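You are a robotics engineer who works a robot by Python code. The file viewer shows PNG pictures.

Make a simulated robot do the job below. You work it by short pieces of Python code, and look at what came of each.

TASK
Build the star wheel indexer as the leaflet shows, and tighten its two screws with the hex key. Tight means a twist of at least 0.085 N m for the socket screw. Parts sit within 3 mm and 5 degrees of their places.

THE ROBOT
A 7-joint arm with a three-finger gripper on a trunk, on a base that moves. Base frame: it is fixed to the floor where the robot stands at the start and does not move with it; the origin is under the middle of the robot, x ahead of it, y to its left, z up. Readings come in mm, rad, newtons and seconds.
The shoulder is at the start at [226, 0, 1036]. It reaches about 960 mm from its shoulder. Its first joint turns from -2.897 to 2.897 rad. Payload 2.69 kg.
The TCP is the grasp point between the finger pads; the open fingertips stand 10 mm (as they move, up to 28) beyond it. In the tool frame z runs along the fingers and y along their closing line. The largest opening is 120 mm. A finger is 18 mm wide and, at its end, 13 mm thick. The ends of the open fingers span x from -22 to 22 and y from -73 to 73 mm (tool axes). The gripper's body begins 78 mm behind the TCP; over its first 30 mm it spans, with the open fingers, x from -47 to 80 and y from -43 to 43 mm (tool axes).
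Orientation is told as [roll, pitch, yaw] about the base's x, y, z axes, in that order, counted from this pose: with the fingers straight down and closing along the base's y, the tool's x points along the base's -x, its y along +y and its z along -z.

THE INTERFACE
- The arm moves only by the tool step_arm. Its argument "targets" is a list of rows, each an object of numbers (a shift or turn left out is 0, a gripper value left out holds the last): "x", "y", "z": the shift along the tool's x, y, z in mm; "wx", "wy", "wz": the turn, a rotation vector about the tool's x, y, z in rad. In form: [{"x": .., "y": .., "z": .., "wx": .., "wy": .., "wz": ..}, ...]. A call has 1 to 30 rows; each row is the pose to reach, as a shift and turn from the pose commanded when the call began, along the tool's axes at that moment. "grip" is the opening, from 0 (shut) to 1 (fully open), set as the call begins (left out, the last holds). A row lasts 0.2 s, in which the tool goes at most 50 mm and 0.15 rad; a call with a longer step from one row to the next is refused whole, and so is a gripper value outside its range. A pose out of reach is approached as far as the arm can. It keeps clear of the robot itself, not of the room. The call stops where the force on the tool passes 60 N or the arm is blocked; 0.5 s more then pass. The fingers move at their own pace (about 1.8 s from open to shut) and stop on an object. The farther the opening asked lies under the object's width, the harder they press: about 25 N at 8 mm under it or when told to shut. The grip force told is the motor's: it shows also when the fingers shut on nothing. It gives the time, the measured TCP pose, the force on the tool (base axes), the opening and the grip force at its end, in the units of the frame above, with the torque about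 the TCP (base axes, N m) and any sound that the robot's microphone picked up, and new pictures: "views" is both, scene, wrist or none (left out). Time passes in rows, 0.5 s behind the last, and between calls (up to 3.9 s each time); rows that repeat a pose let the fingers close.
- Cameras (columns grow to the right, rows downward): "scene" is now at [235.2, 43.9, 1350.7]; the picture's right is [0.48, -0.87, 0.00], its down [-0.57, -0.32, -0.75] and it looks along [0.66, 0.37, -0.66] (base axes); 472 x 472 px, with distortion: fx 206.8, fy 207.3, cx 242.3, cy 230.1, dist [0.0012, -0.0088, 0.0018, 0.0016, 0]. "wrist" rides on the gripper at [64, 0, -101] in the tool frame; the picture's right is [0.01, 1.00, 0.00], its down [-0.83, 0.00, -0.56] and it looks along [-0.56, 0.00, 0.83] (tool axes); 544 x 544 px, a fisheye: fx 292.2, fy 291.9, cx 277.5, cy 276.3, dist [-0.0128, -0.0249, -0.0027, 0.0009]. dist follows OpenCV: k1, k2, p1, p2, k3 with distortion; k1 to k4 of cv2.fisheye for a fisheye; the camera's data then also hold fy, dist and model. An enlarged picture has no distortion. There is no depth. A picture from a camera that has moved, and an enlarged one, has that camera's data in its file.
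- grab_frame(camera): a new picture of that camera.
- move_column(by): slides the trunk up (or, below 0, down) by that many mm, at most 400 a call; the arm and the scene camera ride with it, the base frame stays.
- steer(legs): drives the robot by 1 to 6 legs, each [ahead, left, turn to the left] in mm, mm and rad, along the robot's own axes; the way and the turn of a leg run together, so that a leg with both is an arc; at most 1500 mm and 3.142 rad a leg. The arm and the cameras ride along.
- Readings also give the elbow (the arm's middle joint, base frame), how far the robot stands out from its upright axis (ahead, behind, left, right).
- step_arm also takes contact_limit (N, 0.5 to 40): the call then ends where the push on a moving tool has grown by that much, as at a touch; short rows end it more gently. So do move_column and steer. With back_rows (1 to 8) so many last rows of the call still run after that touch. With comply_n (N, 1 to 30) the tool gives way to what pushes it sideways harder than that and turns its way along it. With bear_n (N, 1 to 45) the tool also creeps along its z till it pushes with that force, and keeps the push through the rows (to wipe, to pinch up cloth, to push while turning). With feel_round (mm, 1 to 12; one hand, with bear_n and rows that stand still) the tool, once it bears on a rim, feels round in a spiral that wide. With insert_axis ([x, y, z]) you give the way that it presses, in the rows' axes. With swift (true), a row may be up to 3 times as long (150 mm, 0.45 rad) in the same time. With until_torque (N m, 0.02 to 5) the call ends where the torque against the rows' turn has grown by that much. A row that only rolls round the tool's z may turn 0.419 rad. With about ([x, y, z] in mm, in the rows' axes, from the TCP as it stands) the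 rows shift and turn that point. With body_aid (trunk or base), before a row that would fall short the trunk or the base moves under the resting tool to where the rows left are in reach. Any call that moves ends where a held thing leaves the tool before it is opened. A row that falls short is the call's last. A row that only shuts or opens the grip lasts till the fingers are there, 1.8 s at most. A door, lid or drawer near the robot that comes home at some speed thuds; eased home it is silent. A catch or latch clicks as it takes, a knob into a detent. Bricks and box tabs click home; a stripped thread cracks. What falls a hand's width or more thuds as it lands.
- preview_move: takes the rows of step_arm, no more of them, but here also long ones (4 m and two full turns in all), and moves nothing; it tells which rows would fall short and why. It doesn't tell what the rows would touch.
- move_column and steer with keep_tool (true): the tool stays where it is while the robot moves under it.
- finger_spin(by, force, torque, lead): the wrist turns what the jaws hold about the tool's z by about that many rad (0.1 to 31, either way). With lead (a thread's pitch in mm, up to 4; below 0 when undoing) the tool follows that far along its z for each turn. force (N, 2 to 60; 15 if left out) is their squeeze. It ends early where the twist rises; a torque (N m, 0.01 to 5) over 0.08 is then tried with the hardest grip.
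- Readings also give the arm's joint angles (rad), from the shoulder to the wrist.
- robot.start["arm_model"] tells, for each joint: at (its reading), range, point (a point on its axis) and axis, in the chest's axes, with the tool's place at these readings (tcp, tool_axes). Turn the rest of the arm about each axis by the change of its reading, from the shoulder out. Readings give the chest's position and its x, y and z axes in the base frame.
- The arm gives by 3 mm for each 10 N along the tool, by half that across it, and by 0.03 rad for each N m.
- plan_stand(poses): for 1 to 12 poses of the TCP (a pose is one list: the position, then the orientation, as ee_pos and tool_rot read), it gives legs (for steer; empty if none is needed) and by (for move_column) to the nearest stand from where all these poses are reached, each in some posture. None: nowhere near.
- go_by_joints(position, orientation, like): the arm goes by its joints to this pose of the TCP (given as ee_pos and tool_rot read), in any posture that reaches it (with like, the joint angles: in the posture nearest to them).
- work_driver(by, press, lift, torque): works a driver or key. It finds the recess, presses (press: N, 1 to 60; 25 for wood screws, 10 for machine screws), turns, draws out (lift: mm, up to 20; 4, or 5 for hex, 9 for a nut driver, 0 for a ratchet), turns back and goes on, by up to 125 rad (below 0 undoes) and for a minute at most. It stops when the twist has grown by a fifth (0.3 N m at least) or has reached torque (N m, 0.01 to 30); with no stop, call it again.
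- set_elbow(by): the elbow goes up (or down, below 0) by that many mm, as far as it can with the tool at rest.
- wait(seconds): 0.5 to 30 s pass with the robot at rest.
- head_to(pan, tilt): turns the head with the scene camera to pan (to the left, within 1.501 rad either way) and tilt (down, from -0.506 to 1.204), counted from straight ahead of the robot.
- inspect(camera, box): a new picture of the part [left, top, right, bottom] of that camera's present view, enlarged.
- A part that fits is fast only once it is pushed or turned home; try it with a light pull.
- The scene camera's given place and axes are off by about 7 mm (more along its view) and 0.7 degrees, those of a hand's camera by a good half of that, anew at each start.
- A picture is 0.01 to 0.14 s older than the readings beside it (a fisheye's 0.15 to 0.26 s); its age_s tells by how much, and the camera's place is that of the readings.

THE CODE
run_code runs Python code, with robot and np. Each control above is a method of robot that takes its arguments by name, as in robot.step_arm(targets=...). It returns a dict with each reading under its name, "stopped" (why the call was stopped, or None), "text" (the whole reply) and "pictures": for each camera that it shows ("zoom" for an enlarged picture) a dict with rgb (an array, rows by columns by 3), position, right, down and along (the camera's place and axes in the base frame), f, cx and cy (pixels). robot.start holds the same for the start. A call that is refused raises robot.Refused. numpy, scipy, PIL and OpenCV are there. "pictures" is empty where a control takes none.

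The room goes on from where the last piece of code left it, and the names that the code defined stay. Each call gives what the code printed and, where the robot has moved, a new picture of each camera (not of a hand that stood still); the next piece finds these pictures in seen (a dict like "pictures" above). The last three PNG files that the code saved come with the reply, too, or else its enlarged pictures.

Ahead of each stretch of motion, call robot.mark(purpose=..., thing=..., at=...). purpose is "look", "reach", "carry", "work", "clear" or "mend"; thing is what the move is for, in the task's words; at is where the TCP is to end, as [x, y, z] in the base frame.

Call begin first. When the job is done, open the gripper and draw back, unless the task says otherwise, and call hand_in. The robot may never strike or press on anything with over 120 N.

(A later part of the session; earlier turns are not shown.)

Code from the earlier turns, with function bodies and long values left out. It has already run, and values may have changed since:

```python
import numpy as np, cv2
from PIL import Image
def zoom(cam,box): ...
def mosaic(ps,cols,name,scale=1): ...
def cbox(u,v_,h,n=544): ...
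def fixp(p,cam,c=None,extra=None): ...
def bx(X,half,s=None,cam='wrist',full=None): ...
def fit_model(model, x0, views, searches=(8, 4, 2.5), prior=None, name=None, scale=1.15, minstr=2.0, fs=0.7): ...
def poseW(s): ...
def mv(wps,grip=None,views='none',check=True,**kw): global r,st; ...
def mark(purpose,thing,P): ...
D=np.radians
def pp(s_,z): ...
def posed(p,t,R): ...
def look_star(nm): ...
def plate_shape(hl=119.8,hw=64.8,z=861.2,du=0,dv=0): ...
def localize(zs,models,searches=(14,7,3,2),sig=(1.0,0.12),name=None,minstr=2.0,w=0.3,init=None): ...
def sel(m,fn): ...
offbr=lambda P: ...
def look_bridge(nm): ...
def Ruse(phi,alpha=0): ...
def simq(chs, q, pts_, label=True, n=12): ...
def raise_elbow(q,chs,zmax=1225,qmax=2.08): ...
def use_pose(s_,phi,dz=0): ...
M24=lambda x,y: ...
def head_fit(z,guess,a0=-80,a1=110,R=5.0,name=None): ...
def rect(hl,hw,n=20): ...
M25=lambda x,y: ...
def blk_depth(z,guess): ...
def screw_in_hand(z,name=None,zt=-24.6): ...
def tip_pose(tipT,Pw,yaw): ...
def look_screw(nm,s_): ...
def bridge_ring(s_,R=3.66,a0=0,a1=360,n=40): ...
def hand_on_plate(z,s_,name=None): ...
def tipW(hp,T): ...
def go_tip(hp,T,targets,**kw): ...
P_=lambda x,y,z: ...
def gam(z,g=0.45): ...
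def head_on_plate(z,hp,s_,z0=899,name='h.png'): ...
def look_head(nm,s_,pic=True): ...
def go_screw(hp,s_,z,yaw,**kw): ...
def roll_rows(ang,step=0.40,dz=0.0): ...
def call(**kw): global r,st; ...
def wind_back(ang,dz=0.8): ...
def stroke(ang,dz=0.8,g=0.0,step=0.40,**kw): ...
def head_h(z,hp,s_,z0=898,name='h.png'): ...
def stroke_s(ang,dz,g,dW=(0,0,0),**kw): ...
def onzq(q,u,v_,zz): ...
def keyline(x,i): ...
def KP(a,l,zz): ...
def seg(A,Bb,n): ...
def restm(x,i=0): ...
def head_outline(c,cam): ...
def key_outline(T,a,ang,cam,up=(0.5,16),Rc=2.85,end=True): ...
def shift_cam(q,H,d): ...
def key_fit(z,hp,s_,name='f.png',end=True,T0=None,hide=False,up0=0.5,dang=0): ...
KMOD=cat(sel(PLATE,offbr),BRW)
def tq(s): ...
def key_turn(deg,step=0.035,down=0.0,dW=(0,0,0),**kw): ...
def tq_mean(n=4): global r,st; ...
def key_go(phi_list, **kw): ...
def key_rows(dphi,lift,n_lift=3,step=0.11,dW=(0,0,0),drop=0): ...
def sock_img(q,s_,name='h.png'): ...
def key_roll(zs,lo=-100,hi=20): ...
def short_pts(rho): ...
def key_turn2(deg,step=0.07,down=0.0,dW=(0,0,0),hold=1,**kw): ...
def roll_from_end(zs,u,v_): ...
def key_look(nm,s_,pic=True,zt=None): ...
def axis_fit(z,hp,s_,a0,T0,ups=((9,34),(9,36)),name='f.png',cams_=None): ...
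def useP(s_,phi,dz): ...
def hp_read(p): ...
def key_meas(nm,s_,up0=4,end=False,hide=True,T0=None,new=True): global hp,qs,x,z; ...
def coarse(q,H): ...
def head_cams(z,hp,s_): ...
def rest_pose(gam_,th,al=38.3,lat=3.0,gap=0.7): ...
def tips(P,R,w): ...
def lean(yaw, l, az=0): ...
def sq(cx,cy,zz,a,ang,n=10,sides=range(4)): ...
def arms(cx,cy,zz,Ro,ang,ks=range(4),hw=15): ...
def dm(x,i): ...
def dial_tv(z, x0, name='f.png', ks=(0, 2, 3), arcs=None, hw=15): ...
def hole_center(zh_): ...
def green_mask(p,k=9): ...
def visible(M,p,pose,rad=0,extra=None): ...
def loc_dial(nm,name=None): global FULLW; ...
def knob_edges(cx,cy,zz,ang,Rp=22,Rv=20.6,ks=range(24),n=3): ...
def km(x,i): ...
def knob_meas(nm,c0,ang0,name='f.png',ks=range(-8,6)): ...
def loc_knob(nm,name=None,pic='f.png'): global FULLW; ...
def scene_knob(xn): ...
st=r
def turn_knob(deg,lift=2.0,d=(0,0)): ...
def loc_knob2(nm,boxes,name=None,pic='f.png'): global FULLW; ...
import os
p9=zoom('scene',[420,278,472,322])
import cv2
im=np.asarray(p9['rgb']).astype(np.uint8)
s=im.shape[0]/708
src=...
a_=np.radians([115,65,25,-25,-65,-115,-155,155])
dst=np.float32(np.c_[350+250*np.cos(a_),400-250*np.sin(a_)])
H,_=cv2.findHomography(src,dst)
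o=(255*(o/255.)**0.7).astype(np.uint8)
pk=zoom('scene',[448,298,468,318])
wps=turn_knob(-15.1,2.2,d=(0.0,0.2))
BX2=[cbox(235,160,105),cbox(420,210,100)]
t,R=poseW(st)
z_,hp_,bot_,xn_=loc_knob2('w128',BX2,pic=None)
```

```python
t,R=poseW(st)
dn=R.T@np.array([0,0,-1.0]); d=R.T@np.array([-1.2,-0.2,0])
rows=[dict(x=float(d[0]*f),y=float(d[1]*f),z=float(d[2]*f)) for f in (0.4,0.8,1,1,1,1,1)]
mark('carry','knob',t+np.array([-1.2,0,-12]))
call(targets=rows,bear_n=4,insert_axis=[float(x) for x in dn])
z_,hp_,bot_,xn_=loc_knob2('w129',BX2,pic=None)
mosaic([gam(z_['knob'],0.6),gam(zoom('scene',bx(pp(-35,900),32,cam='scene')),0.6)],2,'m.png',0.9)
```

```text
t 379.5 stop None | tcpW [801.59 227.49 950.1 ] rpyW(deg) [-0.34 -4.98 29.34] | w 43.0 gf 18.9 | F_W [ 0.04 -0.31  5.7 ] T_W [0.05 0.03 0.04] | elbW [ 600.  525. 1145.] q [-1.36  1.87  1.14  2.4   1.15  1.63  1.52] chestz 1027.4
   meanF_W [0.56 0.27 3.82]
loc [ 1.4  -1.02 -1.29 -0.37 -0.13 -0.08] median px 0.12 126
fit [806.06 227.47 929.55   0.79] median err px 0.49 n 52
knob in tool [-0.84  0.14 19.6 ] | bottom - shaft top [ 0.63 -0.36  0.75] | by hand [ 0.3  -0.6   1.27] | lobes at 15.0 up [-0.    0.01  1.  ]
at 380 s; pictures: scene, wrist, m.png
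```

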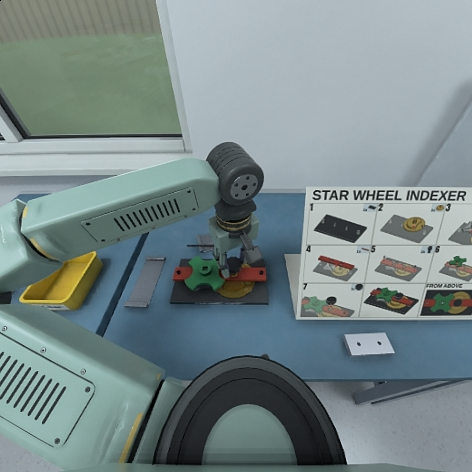

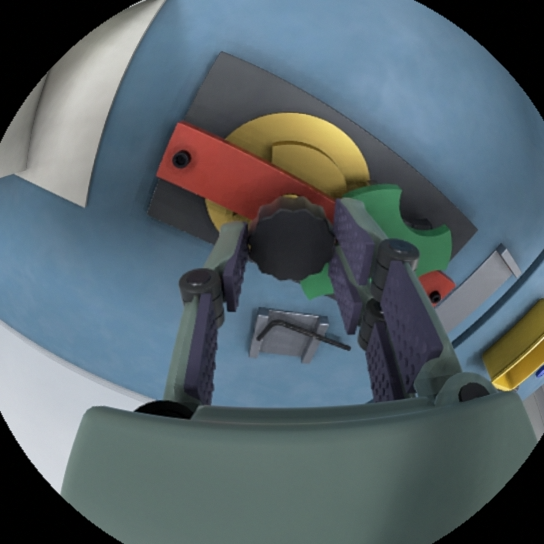

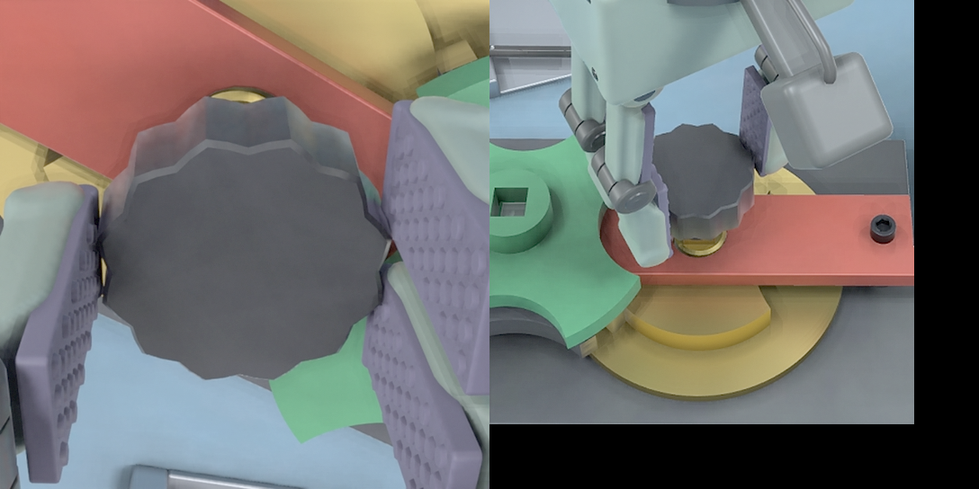

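```python
wps=turn_knob(-30.1,3.0,d=(-0.1,0.3))
mark('carry','knob',wps[-1][0])
mv(wps,vmax=20,wmax=0.11,hold=2,check=True)
BX1=[cbox(225,165,100),cbox(410,170,105)]
z_,hp_,bot_,xn_=loc_knob2('w130',BX1,name='l.png',pic=None); scene_knob(xn_)
```

```text
t 381.4 stop None | tcpW [802.2  227.97 951.  ] rpyW(deg) [-0.11 -5.21 -0.52] | w 43.0 gf 19.3 | F_W [-0.53 -0.6  -0.5 ] T_W [ 0.01  0.01 -0.02] | elbW [ 607.  535. 1108.] q [-1.34  1.75  1.1   2.4   1.18  1.71  2.02] chestz 1027.3
loc [-0.13 -0.99 -0.28 -0.26 -0.05 -0.16] median px 0.21 139
fit [806.77 227.28 931.53   0.26] median err px 0.44 n 52
knob in tool [-0.81  0.13 19.48] | bottom - shaft top [ 1.3  -0.42  2.73] | by hand [ 0.94 -0.46  3.13] | lobes at 14.85 up [-0.  0.  1.]
fit [-0.8  -0.24] median err px 0.43 n 24
fit [805.32 227.66   0.26] median err px 0.3 n 24
scene: knob top - shaft [-0.21  0.04]
at 381 s; pictures: scene, wrist, l.png, g.png
```

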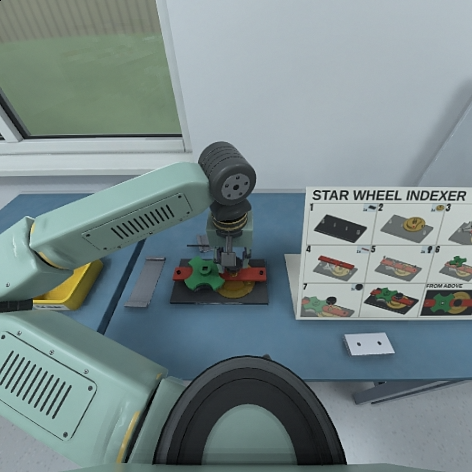

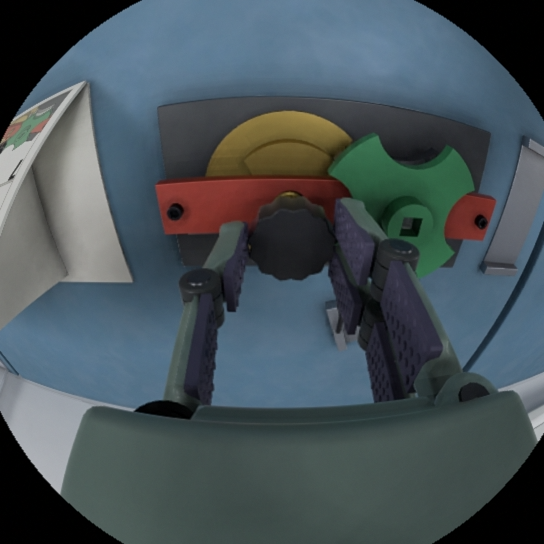

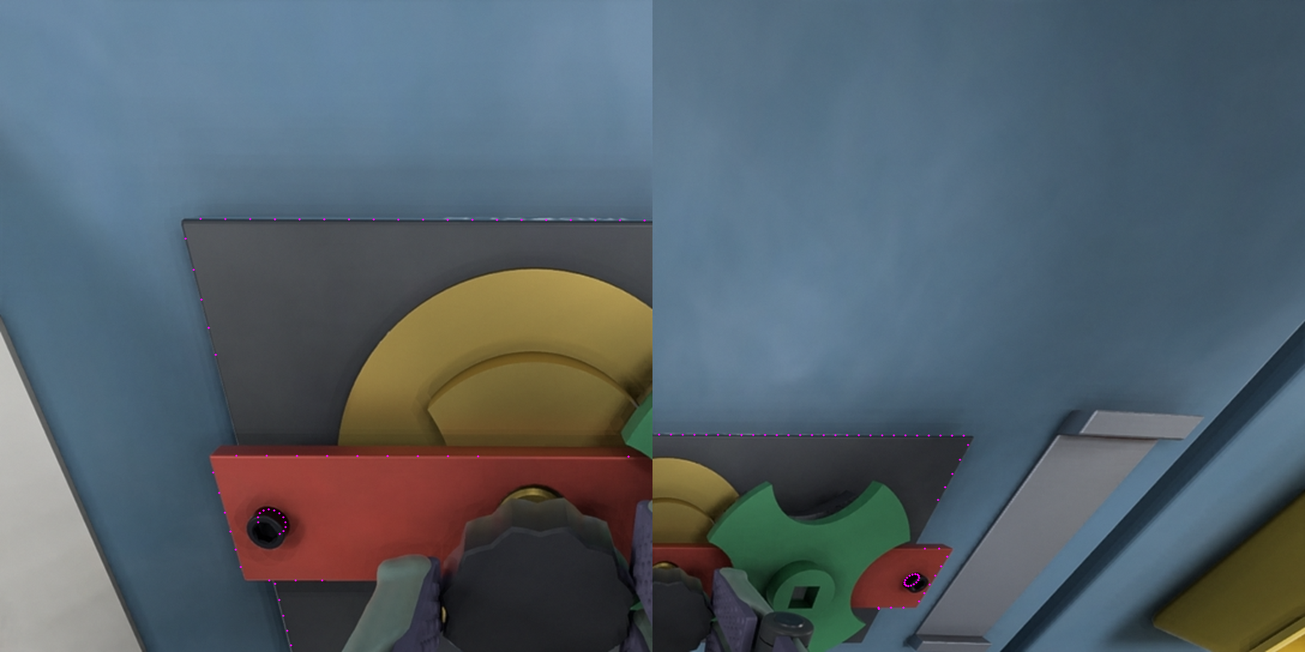

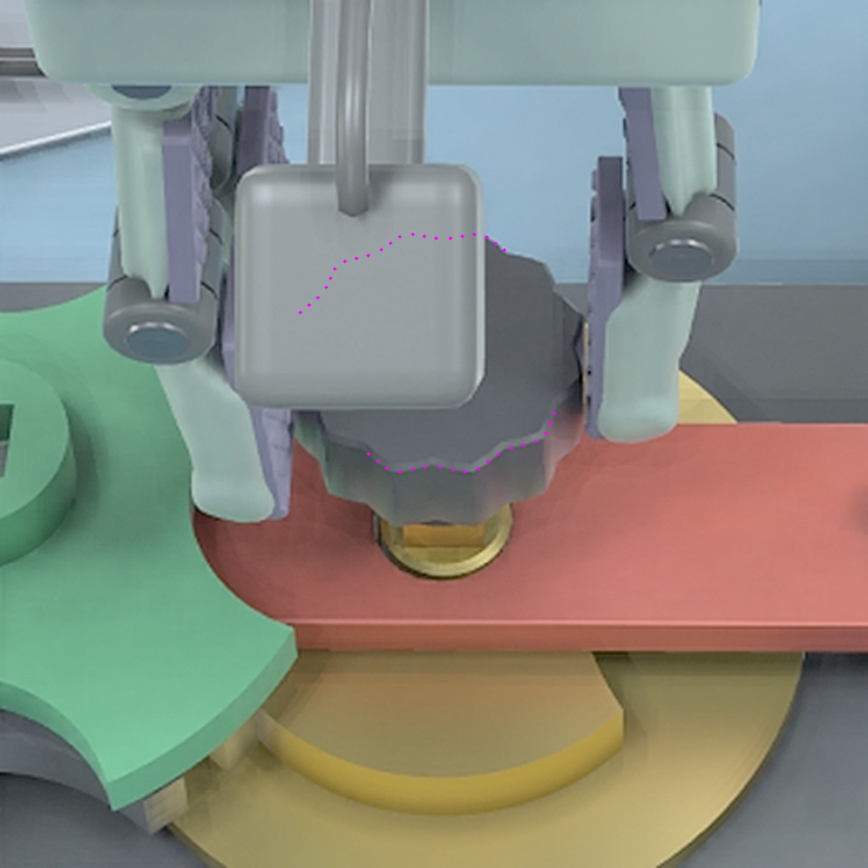

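```python
t,R=poseW(st)
mark('carry','knob',t+np.array([0,0,-15]))
mv([(t+np.array([-0.5,0.2,-1.2]),R),(t+np.array([-0.5,0.2,-15.0]),R)],vmax=5,blend=0.5,check=False,contact_limit=4)
z_,hp_,bot_,xn_=loc_knob2('w131',BX1,pic=None)
mosaic([gam(z_['knob'],0.6),gam(zoom('scene',bx(pp(-35,900),32,cam='scene')),0.6)],2,'m.png',0.9)
```

```text
t 383.0 stop stopped in row 4: the force on the tool changed by as much as was asked; the commanded pose now lies on the row's line, as far along as the tool got | tcpW [803.15 228.08 938.5 ] rpyW(deg) [-0.11 -5.16 -0.92] | w 43.0 gf 19.4 | F_W [-1.16 -0.17  0.2 ] T_W [0.   0.07 0.03] | elbW [ 606.  539. 1099.] q [-1.34  1.73  1.13  2.42  1.21  1.7   2.02] chestz 1027.3
  >> ["stopped in row 4: the force on the tool changed by as much as was asked; the commanded pose now lies on the row's line, as far along as the tool got"]
loc [ 0.72 -0.83 -0.29 -0.36 -0.03 -0.09] median px 0.23 128
fit [805.7  227.29 917.79   0.25] median err px 0.48 n 52
knob in tool [-0.92  0.09 19.69] | bottom - shaft top [  0.18  -0.45 -11.01] | by hand [ -0.31  -0.44 -10.41] | lobes at 14.49 up [-0.  0.  1.]
at 383 s; pictures: scene, wrist, m.png
```

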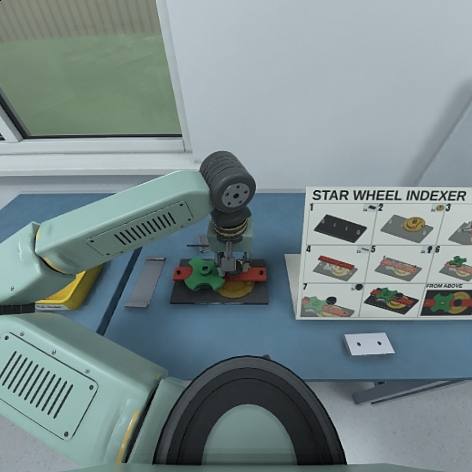

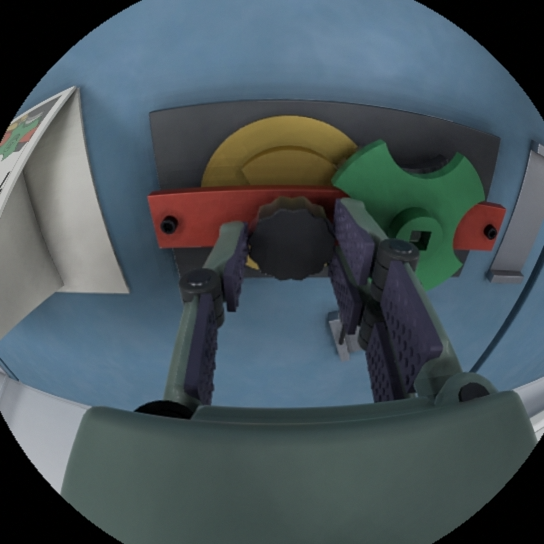

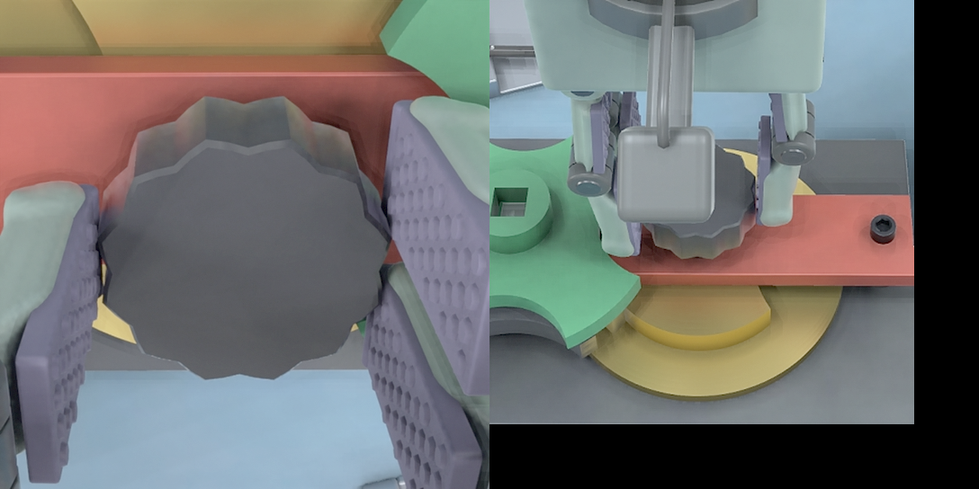

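```python
t,R=poseW(st)
dn=R.T@np.array([0,0,-1.0])
mark('work','knob',t)
call(targets=[dict(x=0)]*5,bear_n=10,insert_axis=[float(x) for x in dn])
z_,hp_,bot_,xn_=loc_knob2('w132',BX1,pic=None)
mosaic([gam(z_['knob'],0.6),gam(zoom('scene',bx(pp(-35,900),32,cam='scene')),0.6)],2,'m.png',0.9)
```

```text
t 384.1 stop None | tcpW [803.15 228.08 938.4 ] rpyW(deg) [-0.06 -5.21 -0.92] | w 43.0 gf 19.8 | F_W [-3.33  0.18 10.4 ] T_W [-0.01  0.01 -0.03] | elbW [ 608.  535. 1099.] q [-1.34  1.73  1.13  2.42  1.21  1.7   2.02] chestz 1027.4
   meanF_W [-3.17  0.05  8.77]
loc [ 0.67 -0.95 -0.23 -0.28 -0.06 -0.09] median px 0.24 134
fit [805.69 227.23 917.89   0.25] median err px 0.51 n 52
knob in tool [-0.83  0.11 19.5 ] | bottom - shaft top [  0.24  -0.48 -10.91] | by hand [ -0.15  -0.49 -10.49] | lobes at 14.55 up [-0.  0.  1.]
at 384 s; pictures: scene, wrist, m.png
```

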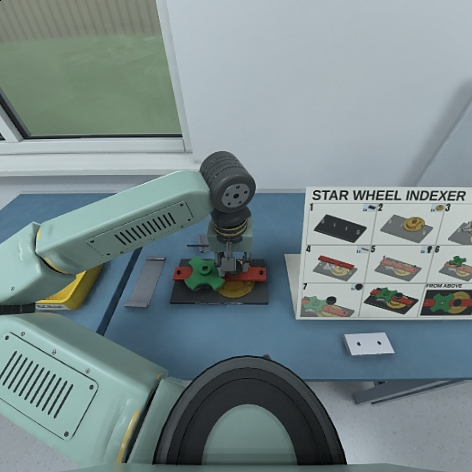

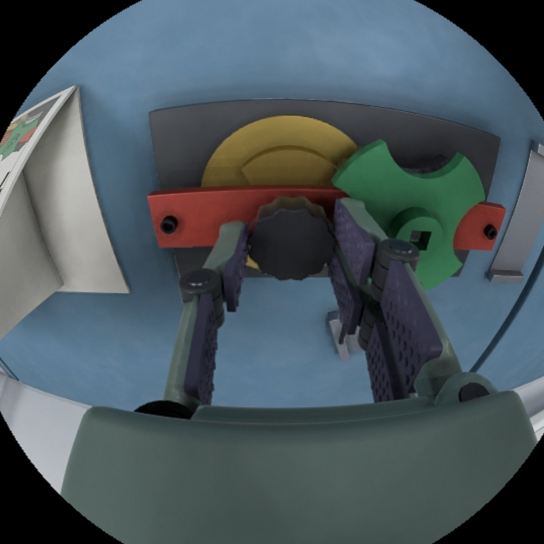

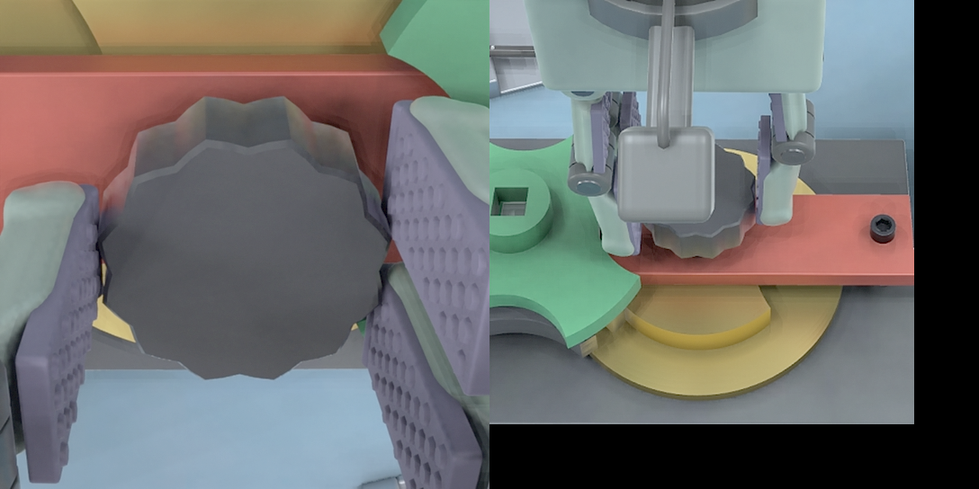

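```python
t,R=poseW(st)
up=R.T@np.array([0,0,1.0])
hs=[1.2,2.0,2.4,8,22,44,70,92,106,110]
rows=[dict(x=float(up[0]*h),y=float(up[1]*h),z=float(up[2]*h)) for h in hs]
print(robot.preview_move(targets=rows)['text'])
mark('clear','knob',t+np.array([0,0,110]))
call(targets=rows,grip=0.55)
a=zoom('scene',bx(pp(0,895),56,cam='scene'))
f=robot.grab_frame(camera='wrist')['pictures']['wrist']
mosaic([gam(a,0.7)],1,'m.png',2.0)
```

```text
every row is in reach
t 386.7 stop None | tcpW [ 804.18  230.11 1044.2 ] rpyW(deg) [-0.06 -5.21 -0.92] | w 66.2 gf 0.0 | F_W [-0.35  0.28  0.1 ] T_W [ 0.02 -0.01 -0.02] | elbW [ 600.  520. 1162.] q [-1.35  1.9   0.92  2.23  0.97  1.78  2.1 ] chestz 1027.2
at 387 s; pictures: scene, wrist, m.png
```

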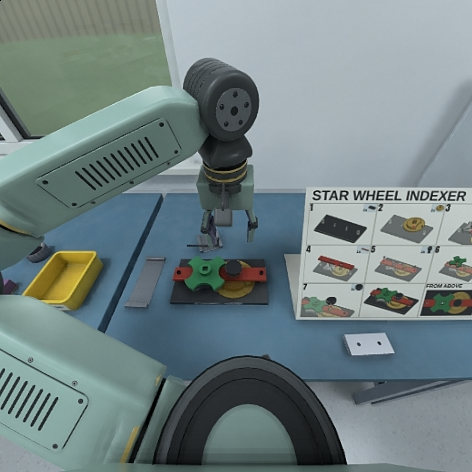

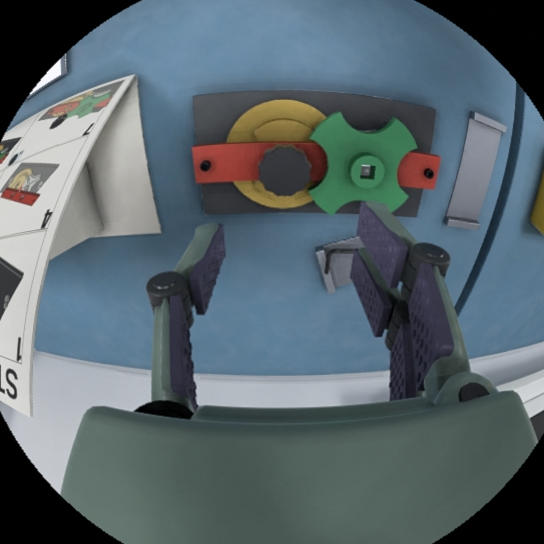

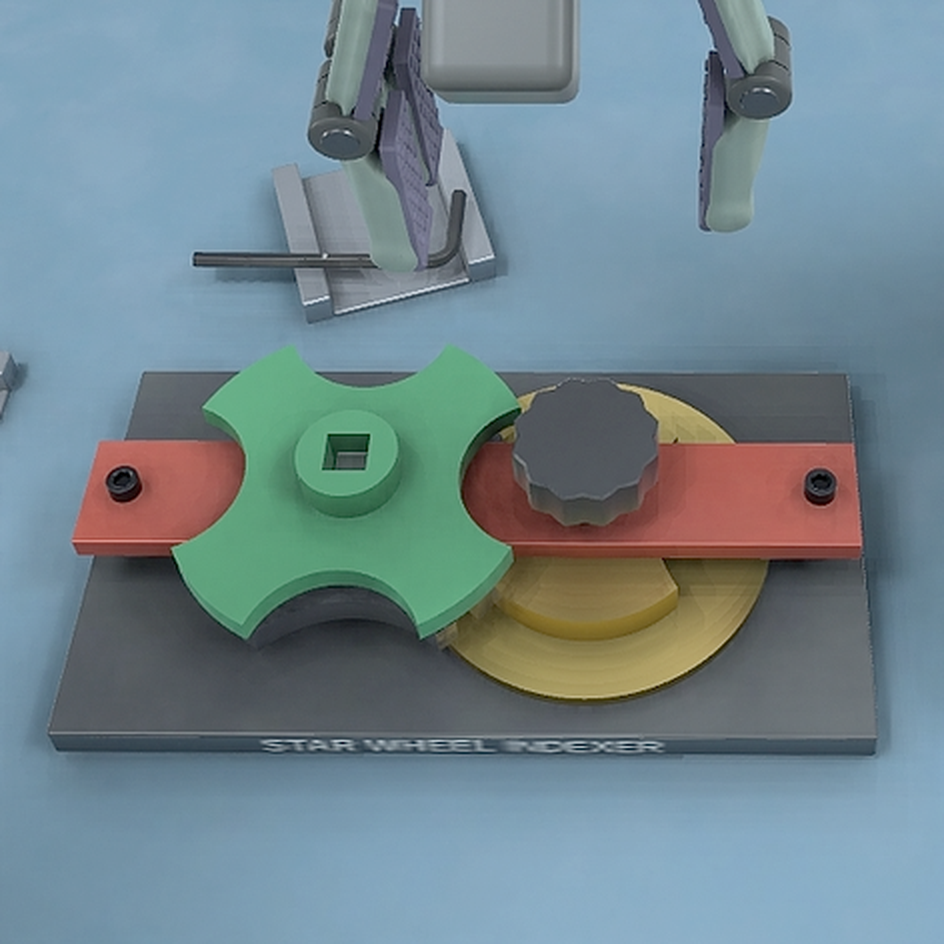

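```python
va=zoom('wrist',cbox(270,165,95)); vb=zoom('wrist',cbox(375,165,85))
h0=hp_read(va)
hp=localize([va,vb],[visible(KMOD,va,h0),visible(KMOD,vb,h0)],searches=(14,8,4,2),name='l.png')
qk_=posed(gam(zoom('wrist',cbox(285,170,45)),0.6),*hp)
qs_=fixp(gam(zoom('scene',bx(pp(-35,905),26,cam='scene')),0.6),'scene')
x=fit_model(lambda x,i:knob_edges(x[0],x[1],x[2],x[3],21.73,19.79,ks=list(range(24))),[805.6,227.5,917.9,D(14.6)],[qk_],searches=(8,4,2),name='f.png',minstr=1.0,prior=lambda x:np.array([(x[0]-805.6)*3]))
print('knob top',x[:3],np.degrees(x[3]))
Image.open('leaf.png').convert('RGB').save('m.png')
```

```text
loc [ 1.29 -3.4  -1.34 -0.33  0.28 -0.05] median px 0.18 177
fit [805.1  227.21 920.15   0.25] median err px 0.27 n 73
knob top [805.1  227.21 920.15] 14.591818086072717
at 387 s; pictures: l.png, f.png, m.png
```

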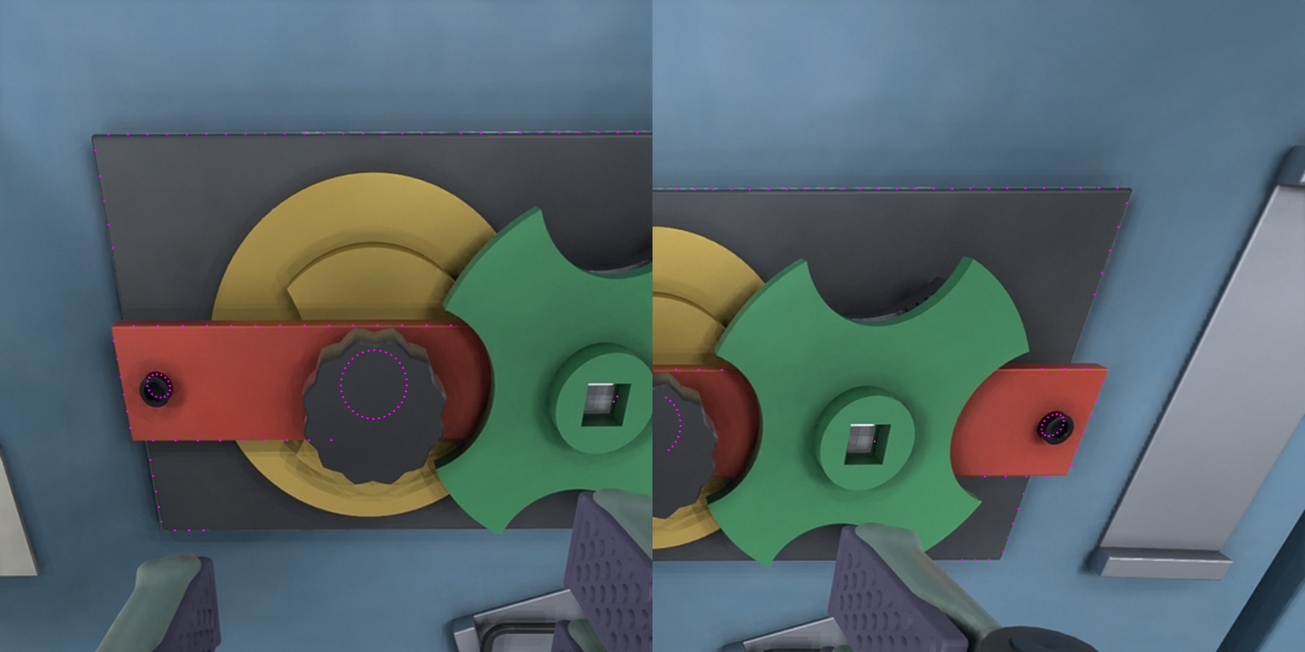

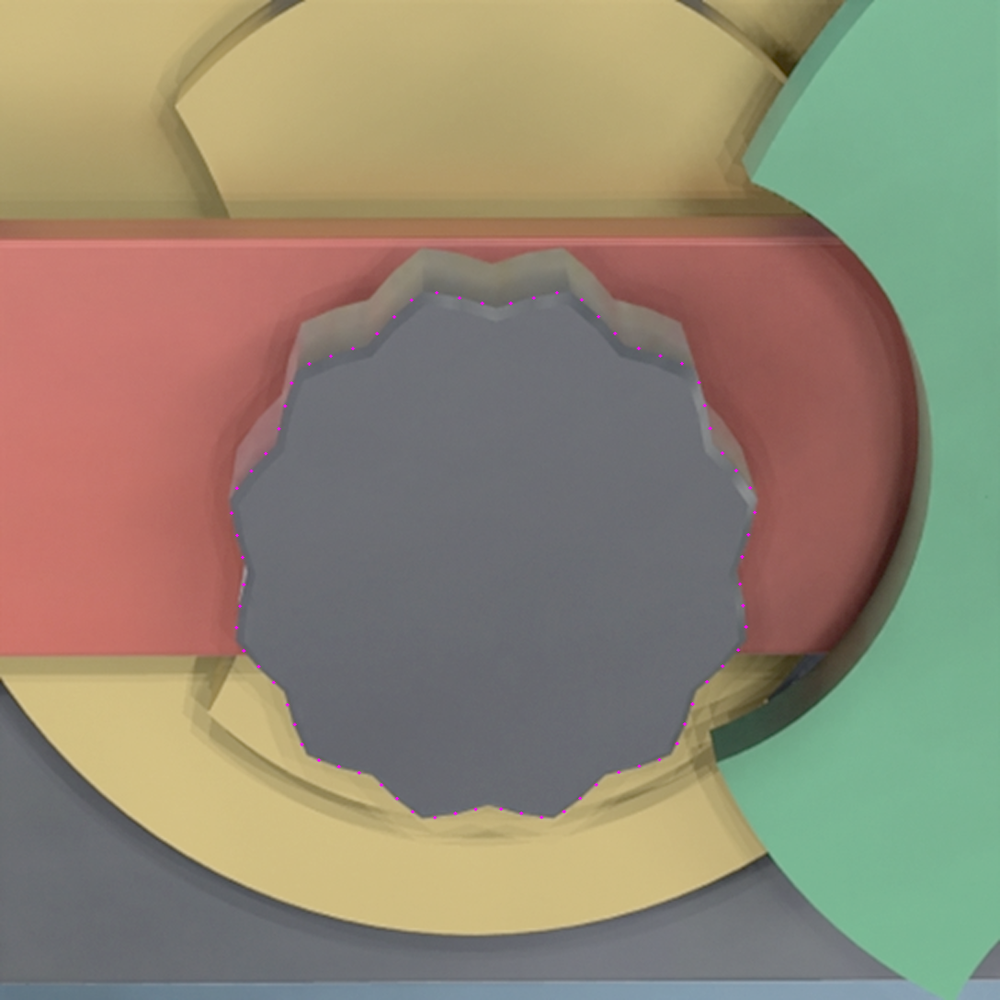

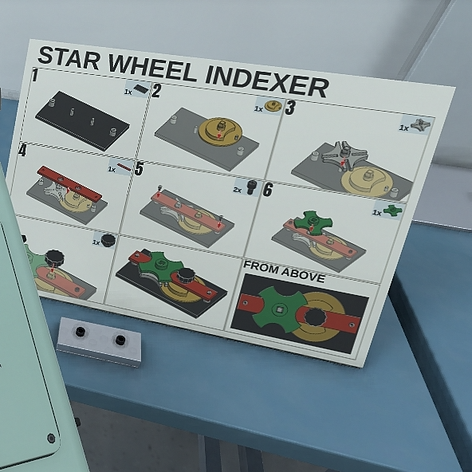

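```python
fs=sorted(os.listdir('pics'),key=lambda s:os.path.getmtime('pics/'+s))[-24:]
print(fs)
now=gam(zoom('scene',bx(pp(-35,900),32,cam='scene')),0.6)
cands=[f for f in fs if f.endswith('zoom.png') and Image.open('pics/'+f).size==(472,472)]
print(cands)
ims=[np.asarray(Image.open('pics/'+f).convert('RGB')) for f in cands]
mosaic(ims,3,'m.png',0.8)
```

```text
['793_wrist.json', '960_wrist.png', '463_zoom.png', '841_scene.json', '061_wrist.json', '512_wrist.json', '432_zoom.png', '368_wrist.json', '1146_zoom.json', '298_scene.json', '086_zoom.png', '555_scene.png', '1021_wrist.json', '968_wrist.png', '082_scene.json', '723_zoom.png', '092_scene.json', '131_zoom.json', '582_wrist.json', '031_zoom.png', '935_zoom.json', '466_wrist.png', '542_zoom.png', '793_scene.json']
['086_zoom.png', '542_zoom.png']
at 387 s; pictures: m.png
```

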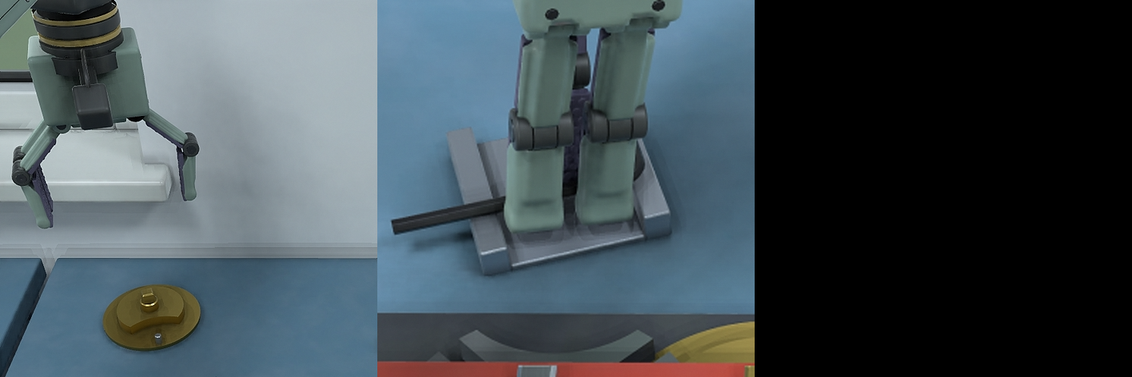

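```python
fs=sorted([f for f in os.listdir('pics') if f.endswith('zoom.png')],key=lambda s:int(s.split('_')[0]))[-12:]
cands=[f for f in fs if Image.open('pics/'+f).size==(472,472)]
print(cands)
ims=[(255*(np.asarray(Image.open('pics/'+f).convert('RGB'))/255.)**0.6) for f in cands]
mosaic(ims,3,'m.png',1.0)
```

```text
['1211_zoom.png', '1219_zoom.png', '1224_zoom.png', '1231_zoom.png', '1233_zoom.png']
at 387 s; pictures: m.png
```

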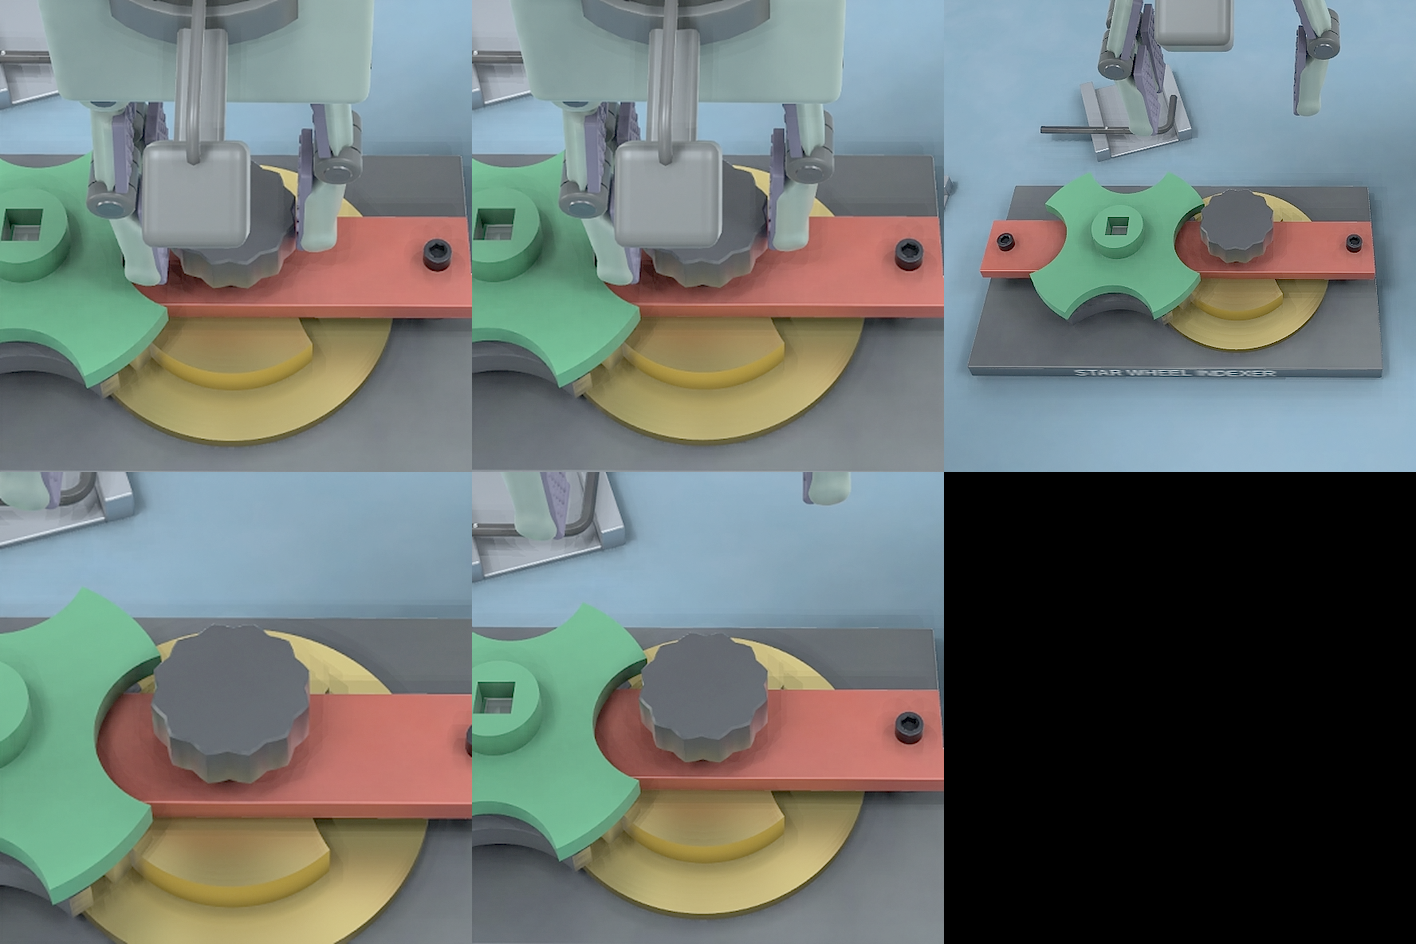

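Request:
hand_in()

```text
Handed in.
```

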